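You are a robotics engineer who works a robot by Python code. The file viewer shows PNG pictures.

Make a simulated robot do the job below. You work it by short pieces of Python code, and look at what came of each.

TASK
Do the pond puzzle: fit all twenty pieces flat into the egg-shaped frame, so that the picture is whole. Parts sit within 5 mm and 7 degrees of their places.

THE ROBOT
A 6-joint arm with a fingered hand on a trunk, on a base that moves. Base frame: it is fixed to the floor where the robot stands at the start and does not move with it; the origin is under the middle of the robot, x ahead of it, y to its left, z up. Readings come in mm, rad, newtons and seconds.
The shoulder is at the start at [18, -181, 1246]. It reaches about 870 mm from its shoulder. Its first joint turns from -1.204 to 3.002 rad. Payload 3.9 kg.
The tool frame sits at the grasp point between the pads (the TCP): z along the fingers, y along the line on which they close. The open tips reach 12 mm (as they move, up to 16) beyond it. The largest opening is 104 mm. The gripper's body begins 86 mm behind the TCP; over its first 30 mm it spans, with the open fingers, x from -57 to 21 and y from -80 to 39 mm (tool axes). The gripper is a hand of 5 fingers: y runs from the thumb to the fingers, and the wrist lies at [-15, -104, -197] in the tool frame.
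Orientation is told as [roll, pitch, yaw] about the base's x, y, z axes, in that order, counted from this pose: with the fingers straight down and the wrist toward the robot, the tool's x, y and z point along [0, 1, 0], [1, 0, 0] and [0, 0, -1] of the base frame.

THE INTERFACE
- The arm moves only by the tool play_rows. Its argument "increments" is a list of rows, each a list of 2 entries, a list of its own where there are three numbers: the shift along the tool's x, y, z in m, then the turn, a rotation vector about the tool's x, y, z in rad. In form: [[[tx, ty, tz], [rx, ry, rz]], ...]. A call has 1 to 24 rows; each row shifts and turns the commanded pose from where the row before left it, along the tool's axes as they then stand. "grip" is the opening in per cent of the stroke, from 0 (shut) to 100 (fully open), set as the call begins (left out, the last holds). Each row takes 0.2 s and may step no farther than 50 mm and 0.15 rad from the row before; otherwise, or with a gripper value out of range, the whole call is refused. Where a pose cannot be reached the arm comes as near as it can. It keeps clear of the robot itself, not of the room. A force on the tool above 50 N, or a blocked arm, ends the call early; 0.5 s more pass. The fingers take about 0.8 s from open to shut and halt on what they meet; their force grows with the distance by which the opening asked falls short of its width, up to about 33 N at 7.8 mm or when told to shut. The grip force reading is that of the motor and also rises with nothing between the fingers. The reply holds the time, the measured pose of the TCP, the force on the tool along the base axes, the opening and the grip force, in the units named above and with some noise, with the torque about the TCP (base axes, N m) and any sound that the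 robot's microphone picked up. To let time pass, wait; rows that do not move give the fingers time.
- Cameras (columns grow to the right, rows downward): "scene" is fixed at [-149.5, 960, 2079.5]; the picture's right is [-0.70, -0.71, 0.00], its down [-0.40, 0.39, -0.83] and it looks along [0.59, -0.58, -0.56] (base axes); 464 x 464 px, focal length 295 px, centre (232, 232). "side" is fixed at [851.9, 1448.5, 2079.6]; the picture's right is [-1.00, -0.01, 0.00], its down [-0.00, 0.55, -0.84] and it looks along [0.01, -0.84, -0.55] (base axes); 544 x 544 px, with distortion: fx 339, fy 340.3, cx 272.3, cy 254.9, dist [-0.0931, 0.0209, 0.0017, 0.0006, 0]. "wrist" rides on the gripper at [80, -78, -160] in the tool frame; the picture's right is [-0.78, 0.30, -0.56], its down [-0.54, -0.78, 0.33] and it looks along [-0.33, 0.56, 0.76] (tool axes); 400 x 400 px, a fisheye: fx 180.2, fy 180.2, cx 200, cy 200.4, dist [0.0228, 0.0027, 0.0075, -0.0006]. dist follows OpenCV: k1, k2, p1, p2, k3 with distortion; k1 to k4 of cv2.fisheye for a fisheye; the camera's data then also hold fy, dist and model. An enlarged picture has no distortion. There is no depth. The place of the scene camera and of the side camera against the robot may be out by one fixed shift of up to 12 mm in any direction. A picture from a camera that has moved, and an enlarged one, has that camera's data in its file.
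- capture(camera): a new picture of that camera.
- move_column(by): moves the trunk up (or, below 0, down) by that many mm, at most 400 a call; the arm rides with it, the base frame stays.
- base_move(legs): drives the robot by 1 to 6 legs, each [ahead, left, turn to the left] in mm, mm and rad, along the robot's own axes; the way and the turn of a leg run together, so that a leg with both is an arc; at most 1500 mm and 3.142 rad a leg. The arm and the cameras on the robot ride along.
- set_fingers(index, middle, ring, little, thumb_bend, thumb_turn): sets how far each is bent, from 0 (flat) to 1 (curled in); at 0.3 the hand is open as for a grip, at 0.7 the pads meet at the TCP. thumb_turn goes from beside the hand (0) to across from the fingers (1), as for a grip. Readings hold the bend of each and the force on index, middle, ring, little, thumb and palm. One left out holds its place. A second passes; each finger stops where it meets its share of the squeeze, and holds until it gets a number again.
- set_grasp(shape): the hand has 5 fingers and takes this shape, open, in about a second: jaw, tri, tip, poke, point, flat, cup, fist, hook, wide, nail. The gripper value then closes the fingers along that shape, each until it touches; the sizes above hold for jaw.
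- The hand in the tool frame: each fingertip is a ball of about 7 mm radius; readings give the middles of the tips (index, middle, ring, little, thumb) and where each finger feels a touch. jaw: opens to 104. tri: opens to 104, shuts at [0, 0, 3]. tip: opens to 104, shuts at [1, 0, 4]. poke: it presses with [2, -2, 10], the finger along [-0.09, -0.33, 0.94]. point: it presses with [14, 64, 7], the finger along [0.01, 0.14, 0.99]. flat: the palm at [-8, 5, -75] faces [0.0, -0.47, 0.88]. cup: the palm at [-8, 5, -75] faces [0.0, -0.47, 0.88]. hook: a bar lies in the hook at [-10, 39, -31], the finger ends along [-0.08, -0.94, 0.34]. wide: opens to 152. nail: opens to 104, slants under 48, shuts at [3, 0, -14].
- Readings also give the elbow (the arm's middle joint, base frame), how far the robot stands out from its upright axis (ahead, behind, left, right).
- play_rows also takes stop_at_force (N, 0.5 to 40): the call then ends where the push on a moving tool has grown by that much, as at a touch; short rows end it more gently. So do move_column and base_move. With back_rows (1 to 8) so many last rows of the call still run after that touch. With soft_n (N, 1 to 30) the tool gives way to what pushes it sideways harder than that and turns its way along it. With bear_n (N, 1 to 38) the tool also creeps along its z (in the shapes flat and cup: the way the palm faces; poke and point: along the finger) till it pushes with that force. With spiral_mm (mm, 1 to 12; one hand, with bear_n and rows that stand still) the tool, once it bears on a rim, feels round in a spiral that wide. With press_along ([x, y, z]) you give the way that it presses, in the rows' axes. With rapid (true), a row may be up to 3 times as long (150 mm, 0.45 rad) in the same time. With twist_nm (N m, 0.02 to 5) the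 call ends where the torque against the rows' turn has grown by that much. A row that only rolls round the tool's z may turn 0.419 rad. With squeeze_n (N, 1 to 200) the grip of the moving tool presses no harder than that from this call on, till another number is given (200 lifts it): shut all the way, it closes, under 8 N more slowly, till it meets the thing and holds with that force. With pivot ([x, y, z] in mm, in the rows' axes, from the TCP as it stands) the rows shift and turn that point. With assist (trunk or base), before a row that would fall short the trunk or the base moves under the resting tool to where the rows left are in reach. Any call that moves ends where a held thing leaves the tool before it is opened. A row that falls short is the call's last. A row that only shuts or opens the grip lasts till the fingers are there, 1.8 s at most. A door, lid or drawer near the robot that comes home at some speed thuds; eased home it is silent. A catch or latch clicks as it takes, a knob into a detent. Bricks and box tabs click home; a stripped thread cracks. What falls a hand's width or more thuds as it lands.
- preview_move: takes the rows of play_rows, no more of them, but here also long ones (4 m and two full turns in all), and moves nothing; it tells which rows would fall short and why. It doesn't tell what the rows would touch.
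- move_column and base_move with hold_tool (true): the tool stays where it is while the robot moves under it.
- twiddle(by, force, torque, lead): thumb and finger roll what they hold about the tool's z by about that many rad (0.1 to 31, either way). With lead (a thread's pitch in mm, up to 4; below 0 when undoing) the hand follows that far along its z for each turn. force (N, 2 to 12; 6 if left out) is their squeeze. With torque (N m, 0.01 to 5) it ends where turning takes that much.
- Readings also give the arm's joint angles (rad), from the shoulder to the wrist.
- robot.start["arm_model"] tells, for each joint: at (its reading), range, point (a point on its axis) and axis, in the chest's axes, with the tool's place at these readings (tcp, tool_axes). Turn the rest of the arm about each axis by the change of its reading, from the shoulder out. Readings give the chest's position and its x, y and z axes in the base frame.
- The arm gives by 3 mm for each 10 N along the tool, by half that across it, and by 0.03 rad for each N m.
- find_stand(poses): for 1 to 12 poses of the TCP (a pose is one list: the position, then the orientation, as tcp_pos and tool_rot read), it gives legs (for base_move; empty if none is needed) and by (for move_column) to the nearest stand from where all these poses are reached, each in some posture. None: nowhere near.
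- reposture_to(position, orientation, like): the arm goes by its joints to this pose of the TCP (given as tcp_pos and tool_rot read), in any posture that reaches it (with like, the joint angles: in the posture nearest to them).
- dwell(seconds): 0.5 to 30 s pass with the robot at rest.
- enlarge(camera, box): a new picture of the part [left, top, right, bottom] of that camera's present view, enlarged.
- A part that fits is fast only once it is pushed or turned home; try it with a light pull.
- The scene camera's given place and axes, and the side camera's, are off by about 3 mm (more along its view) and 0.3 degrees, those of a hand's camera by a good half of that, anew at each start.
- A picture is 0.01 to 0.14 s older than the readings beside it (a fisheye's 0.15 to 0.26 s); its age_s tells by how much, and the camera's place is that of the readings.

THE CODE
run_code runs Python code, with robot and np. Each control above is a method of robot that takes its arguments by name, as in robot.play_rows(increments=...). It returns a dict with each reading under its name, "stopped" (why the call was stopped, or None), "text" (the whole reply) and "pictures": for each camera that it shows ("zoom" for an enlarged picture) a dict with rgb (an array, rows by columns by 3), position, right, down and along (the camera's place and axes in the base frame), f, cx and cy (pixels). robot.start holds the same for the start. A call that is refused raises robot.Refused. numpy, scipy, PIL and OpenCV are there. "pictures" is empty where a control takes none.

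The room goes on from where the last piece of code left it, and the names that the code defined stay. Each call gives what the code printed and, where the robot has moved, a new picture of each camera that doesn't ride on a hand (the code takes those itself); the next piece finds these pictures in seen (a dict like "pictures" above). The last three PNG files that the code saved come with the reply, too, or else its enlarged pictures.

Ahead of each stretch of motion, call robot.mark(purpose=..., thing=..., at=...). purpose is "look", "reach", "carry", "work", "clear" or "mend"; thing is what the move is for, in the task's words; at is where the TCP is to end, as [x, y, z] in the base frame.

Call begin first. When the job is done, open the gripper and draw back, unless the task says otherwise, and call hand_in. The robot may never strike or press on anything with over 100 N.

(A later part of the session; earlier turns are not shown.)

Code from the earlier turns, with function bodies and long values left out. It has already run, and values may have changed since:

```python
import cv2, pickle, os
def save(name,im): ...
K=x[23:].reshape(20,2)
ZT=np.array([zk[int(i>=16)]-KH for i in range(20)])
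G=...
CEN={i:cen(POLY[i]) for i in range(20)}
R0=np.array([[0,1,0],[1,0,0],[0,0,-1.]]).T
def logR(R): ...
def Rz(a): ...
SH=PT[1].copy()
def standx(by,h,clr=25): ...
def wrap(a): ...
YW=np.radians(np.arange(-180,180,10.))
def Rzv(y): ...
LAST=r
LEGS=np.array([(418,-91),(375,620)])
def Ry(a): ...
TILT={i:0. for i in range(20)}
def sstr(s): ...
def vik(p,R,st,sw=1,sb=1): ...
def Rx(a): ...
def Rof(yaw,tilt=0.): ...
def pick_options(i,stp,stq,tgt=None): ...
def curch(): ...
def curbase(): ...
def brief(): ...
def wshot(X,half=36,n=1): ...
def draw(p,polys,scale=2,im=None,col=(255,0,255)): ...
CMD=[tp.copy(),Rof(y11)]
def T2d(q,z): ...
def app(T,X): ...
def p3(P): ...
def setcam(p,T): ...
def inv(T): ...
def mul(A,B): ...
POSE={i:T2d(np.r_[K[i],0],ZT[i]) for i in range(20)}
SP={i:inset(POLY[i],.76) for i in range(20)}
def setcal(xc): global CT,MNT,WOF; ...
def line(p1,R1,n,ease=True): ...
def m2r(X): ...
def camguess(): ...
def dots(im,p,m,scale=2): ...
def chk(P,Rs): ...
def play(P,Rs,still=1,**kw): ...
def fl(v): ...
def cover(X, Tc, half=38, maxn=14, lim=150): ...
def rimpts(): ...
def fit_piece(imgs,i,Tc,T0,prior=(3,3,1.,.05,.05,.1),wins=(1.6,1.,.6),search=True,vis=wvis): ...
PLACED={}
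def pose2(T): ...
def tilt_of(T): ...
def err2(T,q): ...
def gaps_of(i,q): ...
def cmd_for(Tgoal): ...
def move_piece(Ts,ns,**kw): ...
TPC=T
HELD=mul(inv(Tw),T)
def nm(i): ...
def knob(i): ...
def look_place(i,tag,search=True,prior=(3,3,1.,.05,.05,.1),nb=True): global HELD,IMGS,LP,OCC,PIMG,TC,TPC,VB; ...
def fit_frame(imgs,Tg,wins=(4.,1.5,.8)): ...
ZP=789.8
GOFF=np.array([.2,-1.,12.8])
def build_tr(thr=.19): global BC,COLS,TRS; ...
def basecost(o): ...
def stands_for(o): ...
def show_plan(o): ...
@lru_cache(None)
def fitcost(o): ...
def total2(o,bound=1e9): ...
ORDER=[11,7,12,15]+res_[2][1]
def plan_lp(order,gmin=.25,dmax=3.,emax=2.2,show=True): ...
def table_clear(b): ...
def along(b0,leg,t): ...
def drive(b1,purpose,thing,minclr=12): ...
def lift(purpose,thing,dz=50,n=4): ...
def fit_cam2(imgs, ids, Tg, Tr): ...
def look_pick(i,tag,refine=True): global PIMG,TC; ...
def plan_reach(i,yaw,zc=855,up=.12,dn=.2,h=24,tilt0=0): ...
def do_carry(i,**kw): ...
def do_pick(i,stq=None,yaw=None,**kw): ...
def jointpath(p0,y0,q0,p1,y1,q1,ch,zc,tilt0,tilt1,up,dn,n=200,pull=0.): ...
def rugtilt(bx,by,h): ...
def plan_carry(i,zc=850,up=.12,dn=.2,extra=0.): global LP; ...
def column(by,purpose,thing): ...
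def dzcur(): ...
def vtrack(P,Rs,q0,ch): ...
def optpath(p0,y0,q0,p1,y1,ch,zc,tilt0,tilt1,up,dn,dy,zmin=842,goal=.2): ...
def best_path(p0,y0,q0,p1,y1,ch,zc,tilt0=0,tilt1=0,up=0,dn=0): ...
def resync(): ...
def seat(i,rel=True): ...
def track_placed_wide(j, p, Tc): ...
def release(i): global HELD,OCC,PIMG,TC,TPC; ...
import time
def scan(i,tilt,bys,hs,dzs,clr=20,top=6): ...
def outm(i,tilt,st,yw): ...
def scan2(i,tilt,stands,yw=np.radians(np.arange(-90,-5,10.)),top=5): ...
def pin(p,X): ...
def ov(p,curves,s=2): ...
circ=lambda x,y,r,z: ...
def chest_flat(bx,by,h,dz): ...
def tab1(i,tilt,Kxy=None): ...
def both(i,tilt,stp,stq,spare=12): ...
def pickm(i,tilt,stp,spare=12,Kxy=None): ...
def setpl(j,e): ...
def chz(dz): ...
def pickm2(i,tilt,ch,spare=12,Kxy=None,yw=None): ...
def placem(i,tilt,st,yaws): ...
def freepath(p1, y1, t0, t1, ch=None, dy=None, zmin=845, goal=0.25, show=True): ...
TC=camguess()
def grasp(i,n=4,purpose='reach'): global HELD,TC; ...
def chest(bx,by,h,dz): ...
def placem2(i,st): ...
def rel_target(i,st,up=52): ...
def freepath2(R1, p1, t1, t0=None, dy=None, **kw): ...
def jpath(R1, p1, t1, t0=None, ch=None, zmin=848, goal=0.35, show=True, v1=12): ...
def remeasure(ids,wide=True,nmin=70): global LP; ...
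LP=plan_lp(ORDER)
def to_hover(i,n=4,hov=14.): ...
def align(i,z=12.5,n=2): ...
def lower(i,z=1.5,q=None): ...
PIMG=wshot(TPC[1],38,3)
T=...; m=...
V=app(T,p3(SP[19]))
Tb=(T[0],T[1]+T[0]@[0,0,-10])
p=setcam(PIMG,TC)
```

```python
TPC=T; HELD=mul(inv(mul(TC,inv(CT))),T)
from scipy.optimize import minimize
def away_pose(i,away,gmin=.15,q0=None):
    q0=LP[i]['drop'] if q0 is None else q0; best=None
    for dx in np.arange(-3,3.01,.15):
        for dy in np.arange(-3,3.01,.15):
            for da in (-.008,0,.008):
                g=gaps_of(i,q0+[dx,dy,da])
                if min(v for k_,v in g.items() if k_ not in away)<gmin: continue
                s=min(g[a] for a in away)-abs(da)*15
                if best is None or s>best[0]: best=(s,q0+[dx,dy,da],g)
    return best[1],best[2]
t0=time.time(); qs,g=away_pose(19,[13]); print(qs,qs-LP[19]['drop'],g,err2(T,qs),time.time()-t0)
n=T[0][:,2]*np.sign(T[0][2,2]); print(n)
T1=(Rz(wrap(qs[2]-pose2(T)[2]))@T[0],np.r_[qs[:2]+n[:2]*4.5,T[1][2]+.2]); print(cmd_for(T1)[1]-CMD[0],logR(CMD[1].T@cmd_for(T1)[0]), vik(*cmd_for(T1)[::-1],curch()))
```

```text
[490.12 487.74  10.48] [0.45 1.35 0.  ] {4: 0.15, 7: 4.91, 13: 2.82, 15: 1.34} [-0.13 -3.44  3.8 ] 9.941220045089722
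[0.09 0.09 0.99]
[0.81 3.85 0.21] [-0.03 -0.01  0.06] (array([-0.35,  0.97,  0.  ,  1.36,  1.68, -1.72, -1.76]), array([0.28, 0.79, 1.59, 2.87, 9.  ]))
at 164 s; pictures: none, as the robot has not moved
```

```python
qs=qs+[.1,-.35,0]; print(gaps_of(19,qs))
T1=(Rz(wrap(qs[2]-pose2(T)[2]))@T[0],np.r_[qs[:2]+n[:2]*4.5,T[1][2]+.2])
robot.mark(purpose='mend',thing=nm(19),at=fl(cmd_for(T1)[1]))
r=move_piece([T1],[2],stop_at_force=3); look_place(19,'shifted',search='rot',prior=(3,3,2.,.08,.08,.1)); brief()
print((app(TPC,p3(SP[19]))[:,2]-ZP).round(1),'knob in pinch',app(HELD,np.r_[CEN[19],9.3]),LAST['fingertips'][0],LAST['fingertips'][4])
Tb=(TPC[0],TPC[1]+TPC[0]@[0,0,-10]); print('bottom gaps',gaps_of(19,pose2(Tb)))
```

```text
{4: 0.36, 7: 4.54, 13: 2.61, 15: 1.17}
[shifted] cam fit [ 2.28 -1.98 -0.36] [132, 402, 176] 0.034 | vis-cmd [1.44 0.44 0.36] [-3.7  1.5  6.3] F [0.1, 0.8, 0.1] ff 5.2 5.4
   neighbours moved  7:[ 0.03  0.07 -0.01](146,0.07) 15:[ 0.03 -0.03  0.13](183,0.11) 4:[-0.02  0.09  0.01](166,0.03) 13:[ 0.1  -0.04 -0.02](130,0.06)
   slip [-0.   -0.09 -0.25] [ 0.02 -0.3   0.42] 113 5 0.008 | z 8.98 tilt [5.46 5.08] vs drop [0.45 1.03 0.92] vs fin [-0.46  3.23  1.16] gaps {4: 0.22, 7: 4.35, 13: 2.47, 15: 0.9}
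t 164.5 tcp [487.1, 491.5, 810.8] rot [0.46, -0.086, -3.017] F [0.1, 0.8, 0.1] open 8.6 gf 6.2 ff [5.2, 0.1, 0.1, 0.0, 5.4, 0.1] base [63.4, 359.7, 1.681] q [-0.374, 0.979, 0.0, 1.389, 1.695, -1.707, -1.733]
[ 4.8  5.5  6.4 12.9 12.1  9.9] knob in pinch [ 2.86 -0.86  3.13] [2.3, 10.5, 3.8] [-0.1, -12.2, 3.3]
bottom gaps {4: 1.5, 7: 3.76, 13: 1.19, 15: 1.64}
at 164 s; pictures: scene, side, a.png
```

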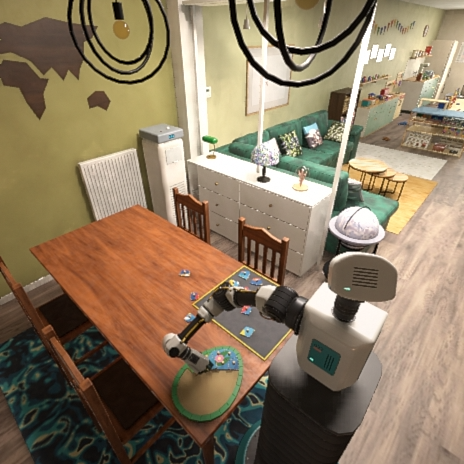

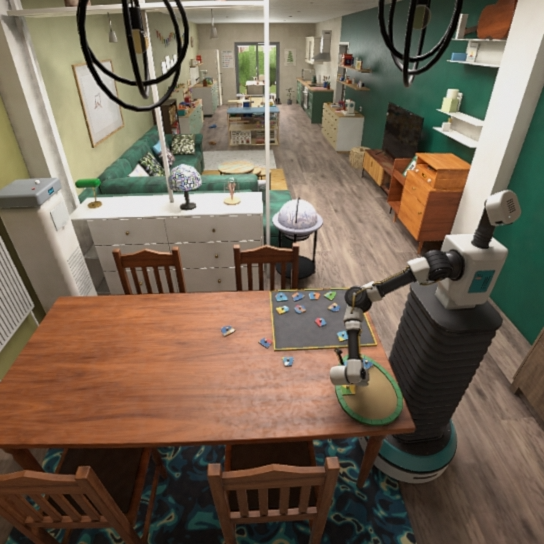

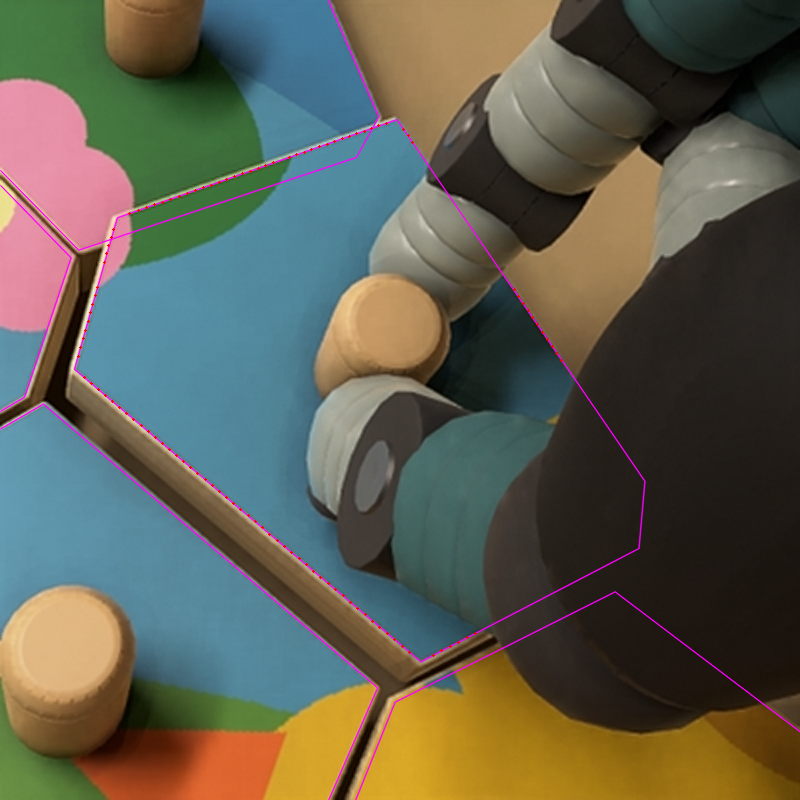

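```python
Ts=[T2d(qs,ZP+4.5),T2d(qs*.6+LP[19]['fin']*.4,ZP+1.5)]
for T_ in Ts: print(vik(*cmd_for(T_)[::-1],curch()))
txt=chk(np.array([cmd_for(t)[1] for t in Ts]),np.array([cmd_for(t)[0] for t in Ts])); print(txt[:100])
if txt.startswith('every'):
    robot.mark(purpose='carry',thing=nm(19),at=fl(cmd_for(Ts[-1])[1]))
    r=move_piece(Ts,[3,1],stop_at_force=2.5); look_place(19,'down',search='rot',prior=(3,3,2.,.08,.08,.1)); brief()
    print((app(TPC,p3(SP[19]))[:,2]-ZP).round(1),'knob in pinch',app(HELD,np.r_[CEN[19],9.3]),LAST['fingertips'][0],LAST['fingertips'][4])
```

```text
(array([-0.52,  1.07,  0.  ,  1.52,  1.72, -1.48, -1.7 ]), array([0.53, 0.67, 1.78, 3.2 , 9.  ]))
(array([-0.52,  1.05,  0.  ,  1.51,  1.71, -1.48, -1.71]), array([0.53, 0.69, 1.76, 3.17, 9.  ]))
every row is in reach
fingertips at the last pose, as now bent (base frame): [[478.0, 484.0, 799.0],
STOPPED: stopped in row 5: the force on the tool changed by as much as was asked; the commanded pose now lies on the row's line, as far along as the tool got
[down] cam fit [ 2.29 -1.08  0.75] [155, 502, 221] 0.042 | vis-cmd [3.64 0.9  0.14] [-4.4 -4.  -1. ] F [-0.5, -0.4, 1.0] ff 4.8 5.0
   neighbours moved  7:[0.03 0.09 0.07](165,0.04) 15:[0.08 0.15 0.  ](183,0.11) 4:[ 0.01  0.29 -0.3 ](164,0.03) 13:[ 0.17  0.3  -0.08](158,0.05)
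   slip [-0.35 -0.41  0.01] [ 0.87 -0.16 -1.35] 113 5 0.011 | z 1.74 tilt [-0.18 -0.84] vs drop [-0.34  0.27 -1.87] vs fin [-1.08  2.34 -1.87] gaps {4: 0.88, 7: 3.82, 13: 0.8, 15: 1.45}
t 166.1 tcp [485.8, 489.7, 802.5] rot [0.381, 0.012, -3.037] F [-0.5, -0.4, 1.0] open 7.7 gf 6.0 ff [4.8, 0.0, 0.0, 0.1, 5.0, 0.0] base [63.4, 359.8, 1.681] q [-0.538, 1.07, 0.0, 1.538, 1.731, -1.459, -1.691]
[2.1 2.3 2.2 1.5 1.2 1.4] knob in pinch [ 3.33 -0.43  3.3 ] [2.3, 10.5, 3.8] [0.4, -12.1, 2.6]
at 166 s; pictures: scene, side, a.png
```

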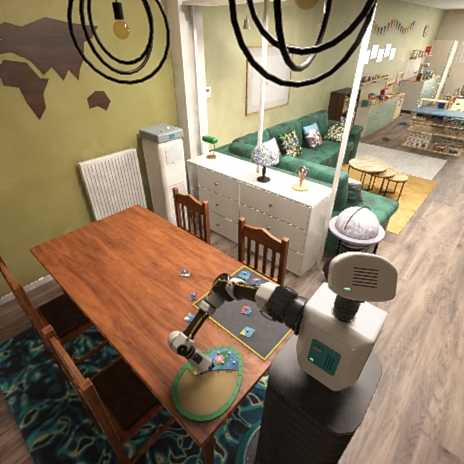

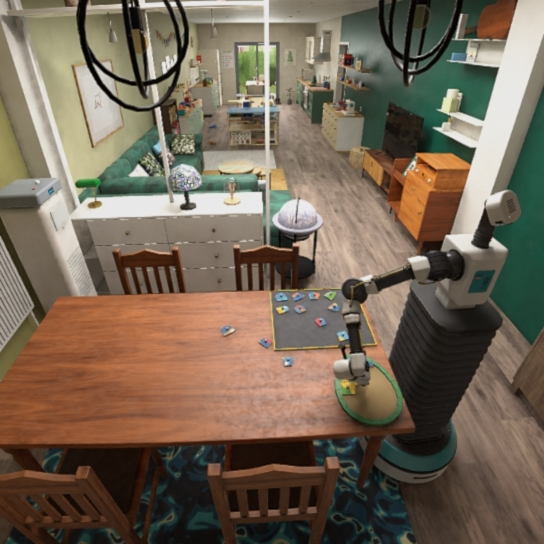

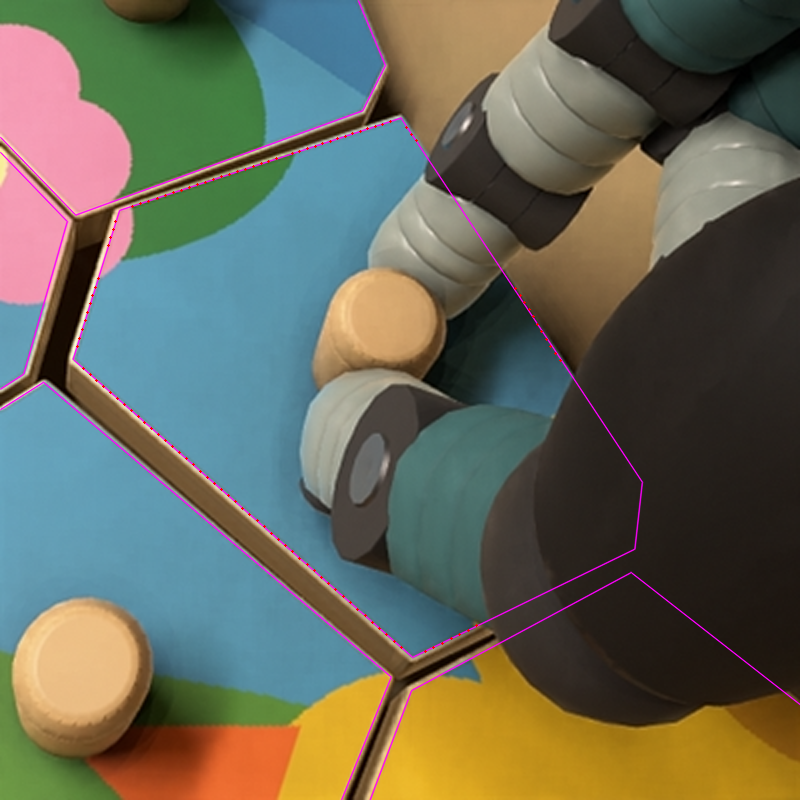

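```python
def on_floor(i,z=0.1):
    global TPC,HELD
    T,d,m,r=fit_piece([PIMG],i,TC,(TPC[0],TPC[1]+(TPC[1]-TC[1])*((ZP+z-TPC[1][2])/(TPC[1][2]-TC[1][2]))),prior=(3,3,.01,.02,.02,.1),search=False)
    TPC=T; HELD=mul(inv(mul(TC,inv(CT))),T); print('on floor: vs fin',err2(T,LP[i]['fin']),tilt_of(T),np.median(np.abs(r)).round(3),gaps_of(i,pose2(T)))
on_floor(19); print(LP[19]['fin']-G[19],gaps_of(19,LP[19]['fin']))
q=LP[19]['fin'].copy(); d=q[:2]-pose2(TPC)[:2]; q[:2]+=d/np.linalg.norm(d)*.5
robot.mark(purpose='carry',thing=nm(19),at=fl(cmd_for(T2d(q,ZP+.8))[1]))
r=move_piece([T2d(q,ZP+.8)],[2],stop_at_force=2.5); look_place(19,'slid',search=True); brief(); print(app(HELD,np.r_[CEN[19],9.3]))
```

```text
on floor: vs fin [-1.7   2.08 -1.99] [ 0.76 -1.31] 0.027 {4: 1.44, 7: 3.73, 13: 0.16, 15: 1.95}
[-0.21 -1.08 -0.01] {4: 2.63, 7: 1.5, 13: 0.25, 15: 0.25}
[slid] cam fit [ 0.39 -0.9   0.45] [162, 505, 219] 0.04 | vis-cmd [4.15 1.42 0.7 ] [-1.5 -4.6 -0.9] F [-0.2, 0.5, -0.4] ff 4.8 4.8
   neighbours moved  7:[-0.02 -0.03 -0.05](155,0.07) 15:[ 0.73 -0.29  1.15](155,0.10) 4:[-0.01  0.07  0.  ](161,0.04) 13:[-0.09 -0.12  0.05](161,0.05)
   slip [0.81 0.26 1.71] [-0.18 -1.92 -0.03] 113 5 0.012 | z 3.02 tilt [-1.95  0.02] vs drop [ 1.79 -0.97 -0.47] vs fin [ 0.9   1.23 -0.47] gaps {4: 1.33, 7: 1.49, 13: 1.75, 15: -0.58}
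t 167.0 tcp [489.9, 488.0, 804.0] rot [0.405, 0.026, -2.997] F [-0.2, 0.5, -0.4] open 7.7 gf 5.9 ff [4.8, 0.0, 0.1, 0.0, 4.8, 0.1] base [63.4, 359.7, 1.681] q [-0.513, 1.049, 0.0, 1.539, 1.677, -1.513, -1.682]
[ 3.45 -0.48  3.29]
at 167 s; pictures: scene, side, a.png
```

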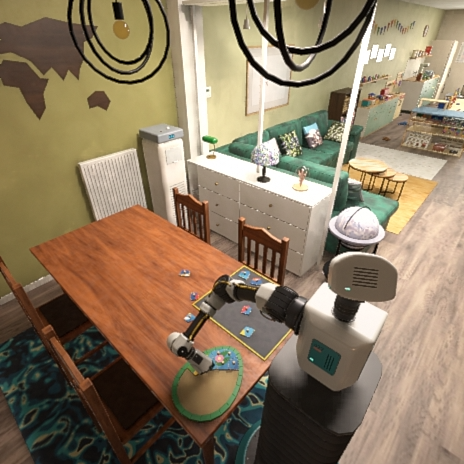

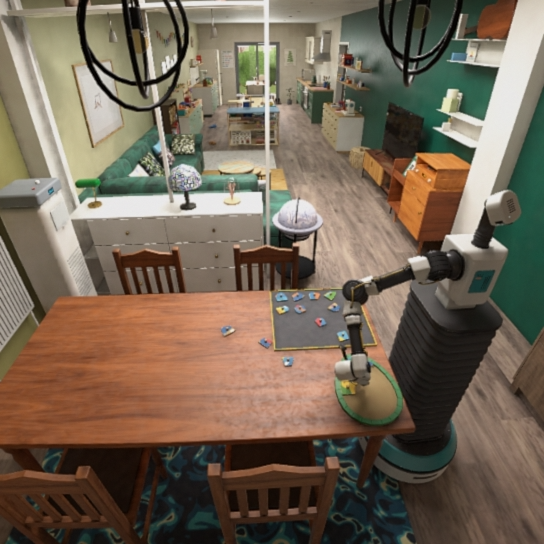

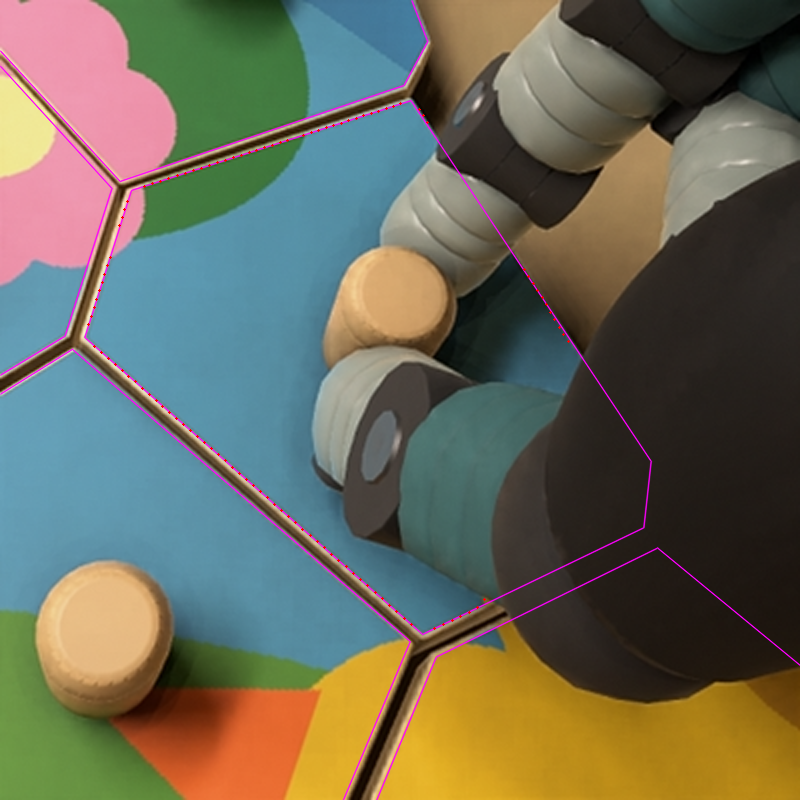

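```python
on_floor(19,1.3); release(19); brief(); remeasure([15,13,7,4]); print({j:err2(POSE[j],G[j]) for j in PLACED})
```

```text
on floor: vs fin [ 0.29  0.87 -0.58] [-1.18 -0.39] 0.027 {4: 1.96, 7: 1.3, 13: 1.05, 15: -0.1}
[open] cam fit [ 0.68 -1.09  0.12] [146, 506, 221] 0.036 | vis-cmd [4.61 1.69 0.45] [-5.1 -5.2  2.5] F [-0.3, 0.0, -0.7] ff 0.1 0.0
   neighbours moved  7:[0.   0.02 0.01](162,0.06) 15:[ 0.12  0.09 -0.1 ](134,0.11) 4:[ 0.01 -0.04 -0.03](152,0.03) 13:[ 0.02 -0.02 -0.05](168,0.05)
   slip [-0.03  0.47  1.42] [ 0.63 -0.07  0.31] 89 4 0.009 | z 1.19 tilt [-0.11 -0.42] vs drop [ 1.53 -0.55 -0.04] vs fin [ 0.58  1.37 -0.04] gaps {4: 1.09, 7: 1.79, 13: 2.06, 15: -0.06}
placed 19 vs nominal [ 0.87 -0.51  0.08] {4: 1.44, 7: 1.67, 13: 1.59, 15: 0.35}
t 168.5 tcp [490.1, 488.4, 804.1] rot [0.405, 0.026, -2.997] F [-0.3, 0.0, -0.7] open 28.9 gf 0.0 ff [0.1, 0.1, 0.1, 0.0, 0.0, 0.0] base [63.4, 359.7, 1.681] q [-0.511, 1.049, 0.0, 1.539, 1.676, -1.511, -1.682]
15 moved [0.02 0.06 0.02] 135 0.091 vs nominal [ 0.13 -0.99  0.13] {4: 1.87, 7: 0.97, 19: 0.36, -1: -0.42}
13 moved [ 0.08  0.03 -0.03] 144 0.041 vs nominal [ 0.32 -0.76 -0.75] {7: 0.17, 11: 0.31, 12: 0.03, 19: 1.5}
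7 moved [-0.01 -0.07  0.01] 147 0.037 vs nominal [-0.28 -0.98 -0.54] {11: 0.52, 13: 0.18, 15: 1.03, 19: 1.73, -1: 0.19}
4 moved [-0.01 -0.04 -0.09] 122 0.039 vs nominal [ 0.52 -0.15 -0.28] {15: 1.79, 19: 1.4, -1: -0.21}
clearances {17: 1.8, 8: 1.97, 16: 2.0, 10: 1.62, 1: 1.8, 18: 2.0, 6: 1.67, 5: 1.33, 3: 1.45, 14: 2.0, 2: 1.35, 9: 1.68, 0: 1.14} slack 0.0
{11: array([-0.4 , -0.15, -0.5 ]), 7: array([-0.28, -0.98, -0.54]), 12: array([-0.07,  1.06, -0.32]), 15: array([ 0.13, -0.99,  0.13]), 4: array([ 0.52, -0.15, -0.28]), 13: array([ 0.32, -0.76, -0.75]), 19: array([ 0.87, -0.51,  0.08])}
at 168 s; pictures: scene, side, a.png
```

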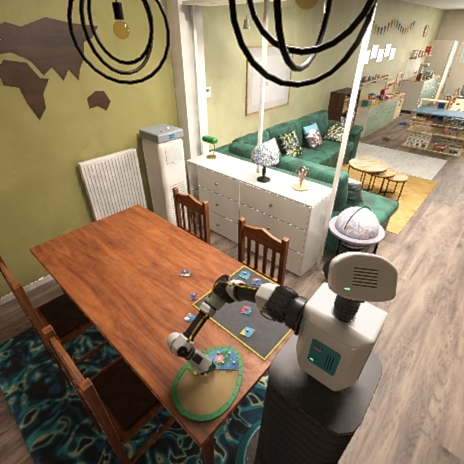

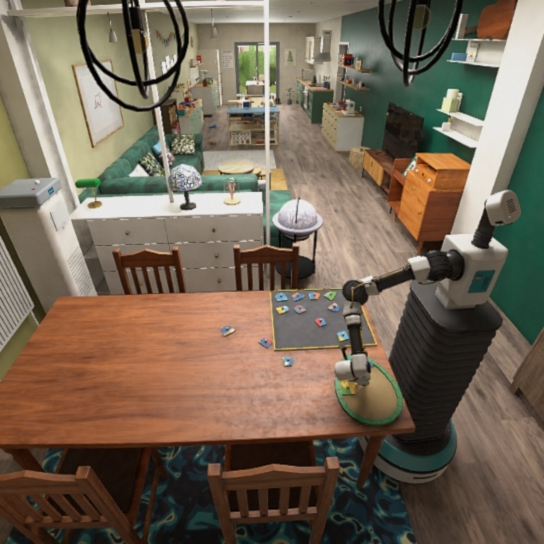

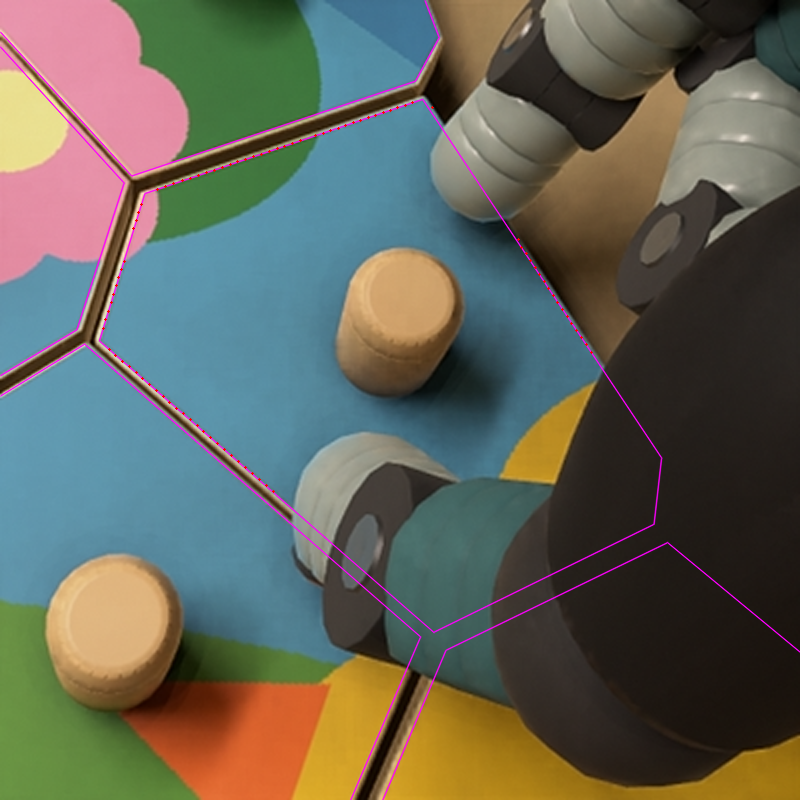

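```python
SP[19]=CEN[19]+(SP[19]-CEN[19])*1.005
def Rhook(yaw,phi,t=0.): return Rz(yaw)@R0@Rx(phi)@Ry(t)
print(Rhook(0,-.4)@[0,0,1.],Rhook(0,-.4)@[-15,-163,-200.])
def hookm(st,phi,t=0.,spares=(0,12,24),c=np.array([-2.5,59,3.5]),ch=None):
    ch=chest(*st) if ch is None else ch; k=m2r(knob(16)); u=(k-(ch[0]+ch[1]@SH))*[1,1,0]; u/=np.linalg.norm(u); yws=np.arctan2(u[1],u[0])+np.radians([-20,-10,0,10,20])
    Rs=np.array([Rhook(y,phi,t) for y in yws]); U=np.c_[np.cos(yws),np.sin(yws),0*yws]
    P=np.array([k+U*(17+s)+[0,0,z]-Rs@c for s,z in [(0,10),(0,32),(spares[1],10),(-60,10),(-135,10)]])
    q,m=vik(P,np.broadcast_to(Rs,P.shape[:2]+(3,3)),ch); mm=m.min(2); sc=np.where(mm[2]>0,mm[[0,1]].min(0),-1); j=(sc+.01*mm[3].clip(-1,1)).argmax()
    return sc[j],np.degrees(yws[j]),mm[:,j],q[0,j],m[0,j]
res=[]
for by in (40,100,160):
    for h in np.radians([45,55,65,75]):
        for dz in (-140,-190,-240):
            st=(standx(by,h,33),by,h,dz)
            if table_clear(st[:3])[1]<30: continue
            for phi in (-25,-32): res.append((hookm(st,np.radians(phi)),st,phi))
res.sort(key=lambda r:-r[0][0])
for r in res[:12]: print(round(r[0][0],2),round(r[0][1]),sstr(np.array(r[1])),r[2],r[0][2],r[0][3],r[0][4],np.round(table_clear(r[1][:3])))
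```

```text
[ 0.39  0.   -0.92] [-228.02  -15.    120.74]
0.2 1 (  89  160  65 -240) -25 [ 0.2   0.21  0.13 -1.19 -1.34] [ 0.75  1.13  0.    0.73  0.37 -0.62  0.68] [0.7  0.2  2.09 0.21 9.  ] [ 33. 107.]
0.2 -3 ( 105   40  75 -240) -25 [ 0.2   0.22  0.15 -1.14 -1.28] [ 0.7   1.14  0.    0.72  0.18 -0.75  0.99] [0.69 0.22 2.08 0.2  9.  ] [33. 34.]
0.19 15 (  93  100  65 -240) -25 [ 0.19  0.21  0.06 -1.12 -1.38] [ 0.88  1.1   0.    0.71  0.67 -0.58  0.23] [0.68 0.19 2.12 0.27 9.  ] [33. 71.]
0.17 9 (  97   40  65 -240) -25 [ 0.17  0.23  0.    0.16 -1.2 ] [ 1.09  0.93  0.    0.63  0.22 -0.63  0.45] [0.6  0.27 2.05 0.17 9.  ] [33. 41.]
0.16 -21 (  98  160  75 -240) -32 [ 0.17  0.16  0.06 -1.14 -1.2 ] [ 0.54  1.17  0.    0.6  -0.05 -0.78  1.43] [0.56 0.17 2.07 0.19 9.  ] [ 33. 101.]
0.1 15 (  93  100  65 -240) -32 [ 0.1   0.17  0.13 -1.04 -1.34] [ 0.69  1.11  0.    0.78  0.55 -0.39  0.48] [0.74 0.17 2.03 0.1  9.  ] [33. 71.]
0.1 11 (  89  160  65 -240) -32 [ 0.11  0.1   0.11 -1.07 -1.41] [ 0.48  1.2   0.    0.78  0.56 -0.32  0.69] [0.74 0.11 2.1  0.24 9.  ] [ 33. 107.]
0.09 -17 ( 101  100  75 -240) -32 [ 0.09  0.17  0.11 -1.07 -1.16] [ 0.7   1.1   0.    0.6  -0.17 -0.78  1.35] [0.56 0.23 2.02 0.09 9.  ] [33. 64.]
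0.09 13 (  85  160  55 -240) -32 [ 0.09  0.13  0.04  0.05 -1.17] [ 1.05  0.92  0.    0.66  0.54 -0.45  0.11] [0.63 0.22 2.01 0.09 9.  ] [ 33. 111.]
0.08 -3 ( 105   40  75 -240) -32 [ 0.08  0.2   0.09 -1.13 -1.24] [ 0.55  1.13  0.    0.76 -0.01 -0.65  1.26] [0.72 0.22 2.02 0.08 9.  ] [33. 34.]
0.07 -7 ( 101  100  75 -240) -25 [ 0.13  0.07  0.13 -1.22 -1.34] [ 0.36  1.28  0.    0.8   0.35 -0.72  1.21] [0.76 0.13 2.19 0.44 9.  ] [33. 64.]
0.06 19 (  97   40  65 -240) -32 [ 0.06  0.12  0.12  0.05 -1.25] [ 0.9   1.01  0.    0.72  0.55 -0.43  0.26] [0.69 0.2  2.   0.06 9.  ] [33. 41.]
at 168 s; pictures: none, as the robot has not moved
```

```python
a=robot.enlarge(camera='scene',box=[170,300,334,464])['pictures']['zoom']; b=robot.enlarge(camera='side',box=[340,350,480,490])['pictures']['zoom']
bb=curbase()
th=np.linspace(0,2*np.pi,60)
cv_=[circ(bb[0],bb[1],284,z) for z in (30,150)]+[circ(l[0],l[1],22,z) for l in LEGS for z in (5,400)]+[np.array([[337,-192,771],[282,717,771]])]
cs=np.array([(85,80),(85,-80),(-138,-80),(-138,80)]); 
out=np.concatenate([cs[n]+82*np.c_[np.cos(t),np.sin(t)] for n,t in enumerate([np.linspace(np.pi/2-k*np.pi/2,-k*np.pi/2,8) for k in range(4)])])
T_,on=rugtilt(*bb)
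for z in (771,1110): cv_.append((T_@Rz(bb[2])@np.c_[out,z+0*out[:,0]].T).T+[bb[0],bb[1],0])
save('a.png',ov(a,cv_)); save('b.png',ov(b,cv_))
```

```text
at 168 s; pictures: a.png, b.png
```

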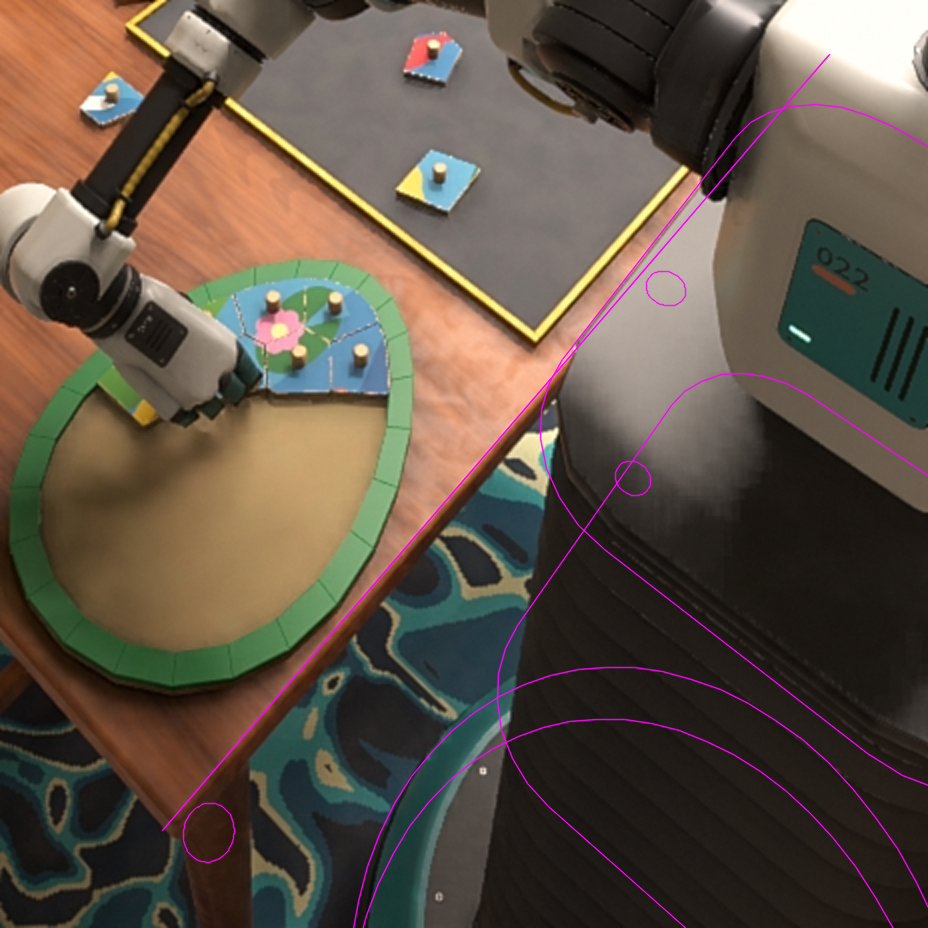

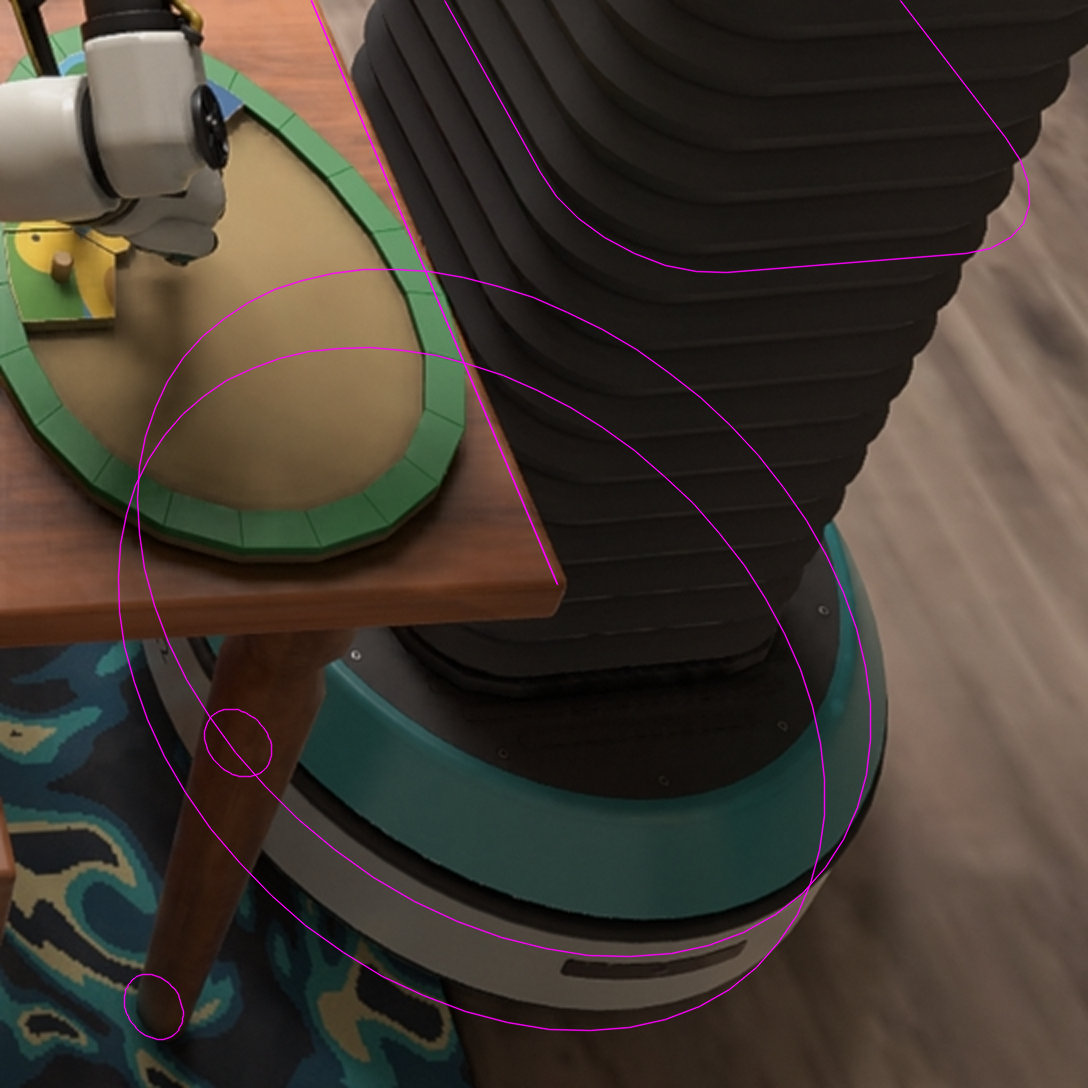

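```python
t0=time.time()
S=[]
for hd in (35,50,65,80,93):
    h=np.radians(hd)
    for by in (0,50,100,150,200,250,300,350,400,500):
        for clr in (33,90,150,215,280):
            bx=standx(by,h,clr)
            if table_clear((bx,by,h))[1]<60 or abs(rugtilt(bx,by,h)[1])<18: continue
            for dz in ((75,0,-80) if clr<100 else (75,0)): S.append([bx,by,h,dz])
S16=(standx(160,np.radians(67),31),160,np.radians(67),-235.)
b=curbase(); S+=[list(S16),[S16[0],S16[1],S16[2],75],[S16[0],S16[1],S16[2],0],[b[0],b[1],b[2],0],[b[0],b[1],b[2],dzcur()]]
ST2=np.array(S); print(len(ST2))
REST=[i for i in ORDER if i not in PLACED]; TILT[16]=np.radians(28)
def tables2(ST2,ids):
    MP=np.full((20,len(ST2),36),-2,np.float32); MQ=MP.copy(); ids=list(ids)
    P=np.array([[np.r_[K[i],ZT[i]+13],np.r_[K[i],ZT[i]+45],np.r_[G[i][:2],800],np.r_[G[i][:2],850]] for i in ids])[:,:,None]
    R=np.array([[Rzv(YW)@Ry(TILT[i])]*2+[Rzv(YW+G[i][2])@Ry(TILT[i])]*2 for i in ids])
    for k,st in enumerate(ST2):
        m=vik(np.broadcast_to(P,(len(ids),4,36,3)),R,tuple(st),1)[1]; m[...,1]-=.13; m=m.min(3)
        MP[ids,k]=m[:,:2].min(1); MQ[ids,k]=m[:,2:].min(1)
    return MP,MQ
MP,MQ=tables2(ST2,REST); print(time.time()-t0)
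MP[16]=-2; MP[16,len(ST2)-5,[np.argmin(np.abs(np.degrees(YW)-y)) for y in (-50,-40)]]=.3
for i in REST: print(i,np.minimum(MP[i][:,None,:],MQ[i][None,:,:]-.03).max().round(2),end='; ')
```

```text
482
43.54321312904358
17 0.61; 8 0.58; 16 0.3; 10 0.7; 1 0.8; 18 0.81; 6 0.74; 5 0.71; 3 0.63; 14 0.76; 2 0.8; 9 0.64; 0 0.5;
at 168 s; pictures: none, as the robot has not moved
```

```python
build_tr(); show_plan(REST); print(time.time()-t0)
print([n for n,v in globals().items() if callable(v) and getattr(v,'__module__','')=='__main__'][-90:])
```

```text
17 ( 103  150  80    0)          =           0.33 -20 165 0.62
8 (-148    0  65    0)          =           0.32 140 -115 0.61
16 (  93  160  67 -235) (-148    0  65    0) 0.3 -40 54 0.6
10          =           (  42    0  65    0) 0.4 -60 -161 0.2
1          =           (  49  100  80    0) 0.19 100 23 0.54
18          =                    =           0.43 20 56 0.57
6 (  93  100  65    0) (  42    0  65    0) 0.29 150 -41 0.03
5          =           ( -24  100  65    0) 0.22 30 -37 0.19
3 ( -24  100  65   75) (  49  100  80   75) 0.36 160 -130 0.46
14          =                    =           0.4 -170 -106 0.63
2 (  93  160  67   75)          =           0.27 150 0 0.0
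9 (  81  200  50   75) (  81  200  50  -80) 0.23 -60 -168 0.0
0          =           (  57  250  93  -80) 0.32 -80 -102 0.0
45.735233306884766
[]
at 168 s; pictures: none, as the robot has not moved
```

```python
def opts(i,stp,stq,lo=.15):
    yw,mp,mq,qp,qq=pick_options(i,stp,stq); m=np.minimum(mp,mq)
    return [(int(round(np.degrees(y))),round(float(a),2),round(float(b),2)) for y,a,b,c in zip(yw,mp,mq,m) if c>lo]
for s in [(103,150,80,0),(100,170,80,0),(100,150,78,20),(100,170,80,30),(100,200,80,0),(100,150,80,-20)]:
    s=(s[0],s[1],np.radians(s[2]),s[3]); print(sstr(np.array(s)),np.round(table_clear(s[:3])),opts(17,s,s))
r=lift('clear',nm(19),dz=50); brief()
Tg=camguess(); IMGS=cover(rimpts(),Tg); TC,d,n,rs=fit_frame(IMGS,Tg); print(d,n,rs); OCC=[(j,POSE[j]) for j in PLACED]
remeasure([19,13,12,11])
```

```text
( 103  150  80    0) [33. 91.] [(-35, 0.2, 0.31), (-30, 0.36, 0.34), (-25, 0.43, 0.36), (-20, 0.46, 0.39), (-15, 0.46, 0.42), (-10, 0.42, 0.44), (-5, 0.38, 0.43), (0, 0.34, 0.36), (5, 0.29, 0.28), (10, 0.26, 0.21)]
( 100  170  80    0) [ 35. 105.] [(-35, 0.3, 0.27), (-30, 0.4, 0.29), (-25, 0.44, 0.31), (-20, 0.44, 0.34), (-15, 0.4, 0.37), (-10, 0.36, 0.39), (-5, 0.31, 0.42), (0, 0.27, 0.42), (5, 0.22, 0.35), (10, 0.19, 0.28), (15, 0.16, 0.2)]
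( 100  150  78   20) [34. 93.] [(-20, 0.19, 0.47), (-15, 0.3, 0.48), (-10, 0.34, 0.42), (-5, 0.36, 0.35), (0, 0.36, 0.29), (5, 0.35, 0.22)]
( 100  170  80   30) [ 35. 105.] [(-20, 0.25, 0.43), (-15, 0.31, 0.45), (-10, 0.34, 0.48), (-5, 0.35, 0.49), (0, 0.34, 0.41), (5, 0.32, 0.34), (10, 0.3, 0.26), (15, 0.28, 0.19)]
( 100  200  80    0) [ 33. 125.] [(-40, 0.33, 0.18), (-35, 0.41, 0.2), (-30, 0.42, 0.22), (-25, 0.38, 0.24), (-20, 0.33, 0.27), (-15, 0.28, 0.29), (-10, 0.22, 0.32), (-5, 0.17, 0.34)]
( 100  150  80  -20) [36. 93.] [(-40, 0.25, 0.24), (-35, 0.4, 0.26), (-30, 0.46, 0.28), (-25, 0.47, 0.31), (-20, 0.44, 0.34), (-15, 0.39, 0.37), (-10, 0.34, 0.39), (-5, 0.28, 0.42), (0, 0.23, 0.37), (5, 0.17, 0.3)]
time: 169.9
tcp_pos: [487.3, 486.2, 851.0]
tool_rot: [0.383, 0.039, -3.005]
contact_force: [-0.9, -0.5, 0.4]
moment: [0.0, 0.02, 0.03]
opening: 28.9
grip_force: 0.0
shape: tip
bend: [0.58, 0.93, 0.95, 0.96, 0.59, 1.0]
finger forces: [0.0, 0.0, 0.0, 0.1, 0.0, 0.0]
fingertips: [[-0.3, 21.3, 3.8], [-9.4, -2.9, -47.0], [-24.2, -6.6, -56.3], [-35.9, -8.0, -61.7], [-0.2, -22.4, 3.0]]
joint angles: [-0.85, 1.463, 0.0, 1.703, 2.082, -1.143, -1.74]
elbow: [570.0, 418.1, 1276.3]
out of reach, approached as far as the arm can: row 4 (row 4: the arm can't take that pose from this posture; short by 4.0 mm and 0.0 rad)
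joints allow a turn about the tool's z of: [0.0, 0.0]
trunk travel left (down, up): [-424.0, 33.0]
robot x, y, heading: [63.4, 359.8, 1.681]
stands out: [283.0, 310.0, 295.0, 582.0]
chest position: [43.3, 310.5, 1323.0]
chest axes: [[-0.1097, 0.9939, 0.0101], [-0.9938, -0.1095, -0.0185], [-0.0173, -0.0121, 0.9998]]
stops so far: 1
t 169.9 tcp [487.3, 486.2, 851.0] rot [0.383, 0.039, -3.005] F [-0.9, -0.5, 0.4] open 28.9 gf 0.0 ff [0.0, 0.0, 0.0, 0.1, 0.0, 0.0] base [63.4, 359.8, 1.681] q [-0.85, 1.463, 0.0, 1.703, 2.082, -1.143, -1.74]
[ 1.61 -1.49  1.07 -0.   -0.    0.  ] [97, 425, 194] 0.035168657913157875
19 moved [-0.02  0.16 -0.29] 109 0.026 vs nominal [ 0.84 -0.35 -0.21] {4: 1.18, 7: 1.79, 13: 1.56, 15: 0.27}
13 moved [-0.01 -0.04 -0.  ] 166 0.041 vs nominal [ 0.3  -0.8  -0.75] {7: 0.18, 11: 0.27, 12: -0.01, 19: 1.6}
12 moved [-0.19 -0.41  0.4 ] 159 0.07 vs nominal [-0.26  0.66  0.08] {11: 0.79, 13: 0.31, -1: 0.64}
11 moved [ 0.17 -0.01 -0.01] 134 0.048 vs nominal [-0.23 -0.16 -0.51] {7: 0.41, 12: 0.95, 13: 0.33, -1: 0.28}
clearances {17: 1.7, 8: 2.0, 16: 2.0, 10: 1.65, 1: 1.87, 18: 2.0, 6: 1.64, 5: 1.49, 3: 1.37, 14: 2.0, 2: 1.3, 9: 1.61, 0: 1.03} slack 0.0
at 170 s; pictures: scene, side, 1286_zoom.png, 1288_zoom.png, 1289_zoom.png
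```

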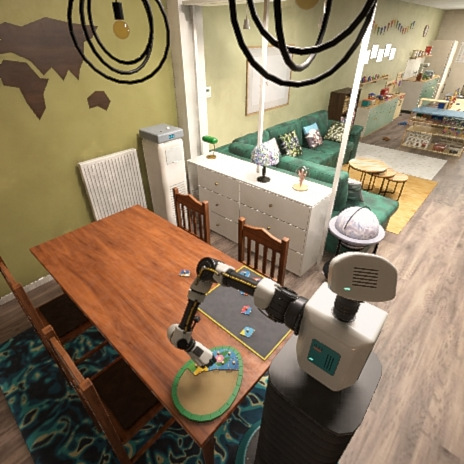

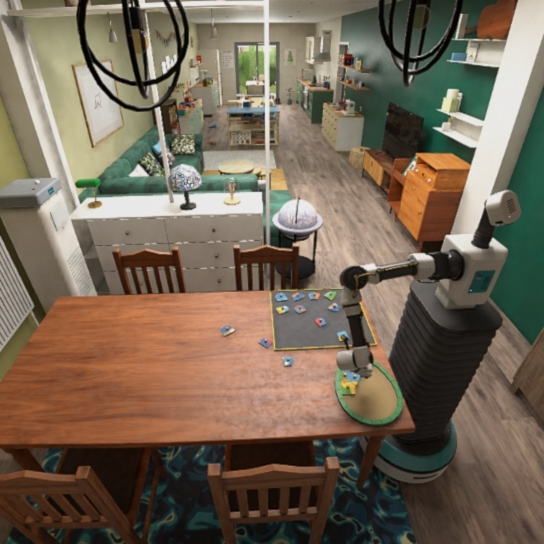

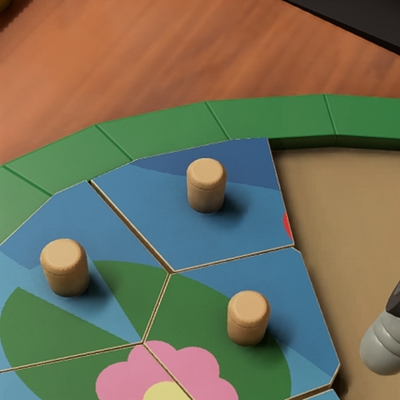

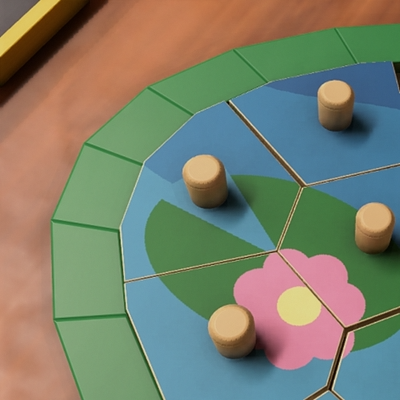

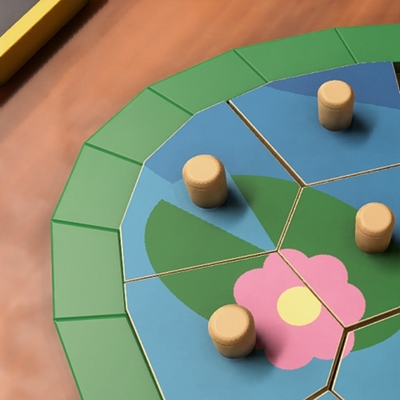

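```python
def lift(purpose,thing,dz=50,n=4):
    for d in (dz,dz-8,dz-14):
        P,Rs=line(CMD[0]+[0,0,d],CMD[1],n)
        if chk(P,Rs).startswith('every'): break
    robot.mark(purpose=purpose,thing=thing,at=fl(P[-1])); return play(P,Rs,still=0)
resync()
ok=drive((99,160,np.radians(80)),'reach',nm(17)); print(resync()); brief()
b=tuple(curbase())
for dz in (-20,0,15): print(dz,opts(17,chz(dz),chz(dz)))
```

```text
drive [-199.22  -42.15   -0.28] clear table/legs [ 37. 100.] tcp y range 162.0 486.0 z 851.0
landed [100.9  161.     1.41] off [1.9  1.   0.56] clear [35. 99.] dev [-0.3   1.06  0.8   3.24  1.57  0.93]
[ 0.3  -1.06 -0.8 ]
t 172.3 tcp [542.9, 168.6, 851.8] rot [0.38, 0.037, 3.004] F [-0.5, -0.2, 0.6] open 28.9 gf 0.1 ff [0.0, 0.1, 0.0, 0.0, 0.0, 0.1] base [100.9, 161.0, 1.406] q [-0.845, 1.457, 0.0, 1.702, 2.079, -1.147, -1.737]
-20 [(-45, 0.22, 0.19), (-40, 0.39, 0.21), (-35, 0.46, 0.23), (-30, 0.46, 0.25), (-25, 0.42, 0.27), (-20, 0.36, 0.3), (-15, 0.3, 0.33), (-10, 0.24, 0.36), (-5, 0.16, 0.38)]
0 [(-35, 0.31, 0.28), (-30, 0.41, 0.31), (-25, 0.45, 0.33), (-20, 0.45, 0.36), (-15, 0.41, 0.38), (-10, 0.37, 0.41), (-5, 0.32, 0.44), (0, 0.27, 0.41), (5, 0.23, 0.34), (10, 0.19, 0.26), (15, 0.16, 0.18)]
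15 [(-30, 0.24, 0.35), (-25, 0.35, 0.37), (-20, 0.4, 0.4), (-15, 0.42, 0.43), (-10, 0.42, 0.45), (-5, 0.38, 0.48), (0, 0.35, 0.41), (5, 0.31, 0.33), (10, 0.27, 0.25), (15, 0.24, 0.18)]
at 172 s; pictures: scene, side
```

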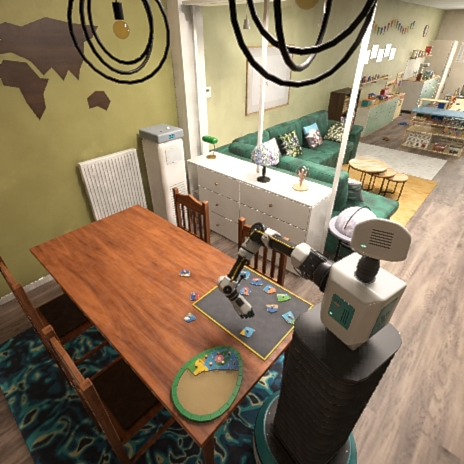

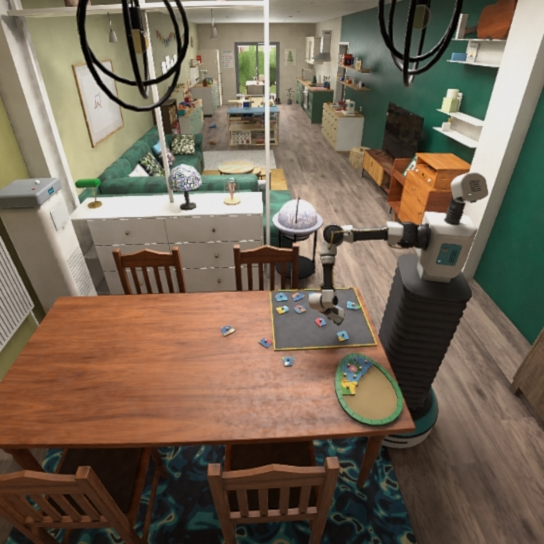

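```python
def hover_pose(i,yaw,h=24):
    R=Rof(yaw,TILT[i]); return R,m2r(knob(i)+[0,0,h+GOFF[2]-3.5])-R@np.r_[GOFF[:2],3.5]-[0,.8,-.5]
Y=np.radians(-15); DZ=10.; by=DZ-dzcur()
R1,p1=hover_pose(17,Y,28)
for f in (0,.5,1): print(vik(p1-[0,0,by*(1-f)],R1,chz(dzcur()+by*f)))
P,Rs,ok=jpath(R1,p1-[0,0,by],0.,t0=np.radians(22),goal=.45); print(ok,P.round()[::2])
```

```text
(array([ 0.01,  1.  ,  0.  ,  0.89,  0.45, -1.01,  1.36]), array([0.85, 0.46, 1.64, 2.96, 9.  ]))
(array([-0.01,  1.01,  0.  ,  0.91,  0.46, -1.02,  1.38]), array([0.87, 0.46, 1.65, 2.65, 9.  ]))
(array([-0.04,  1.02,  0.  ,  0.94,  0.48, -1.01,  1.4 ]), array([0.9 , 0.45, 1.68, 2.36, 9.  ]))
path margin [0.39 0.33 1.5  2.73 9.  ] bend [[9.7, 102.3, -9.7, -0.2], [-9.1, 137.9, -17.5, 0.1]] rows 25 turn -187 q [ 0.    1.    0.    0.89  0.45 -1.01  1.36] every row is in reach
True [[551. 183. 851.]
 [576. 229. 849.]
 [604. 278. 848.]
 [632. 324. 848.]
 [662. 365. 848.]
 [693. 398. 848.]
 [725. 420. 848.]
 [758. 425. 850.]
 [791. 412. 856.]
 [825. 381. 864.]
 [858. 335. 873.]
 [885. 288. 882.]
 [898. 262. 887.]]
at 172 s; pictures: scene, side
```

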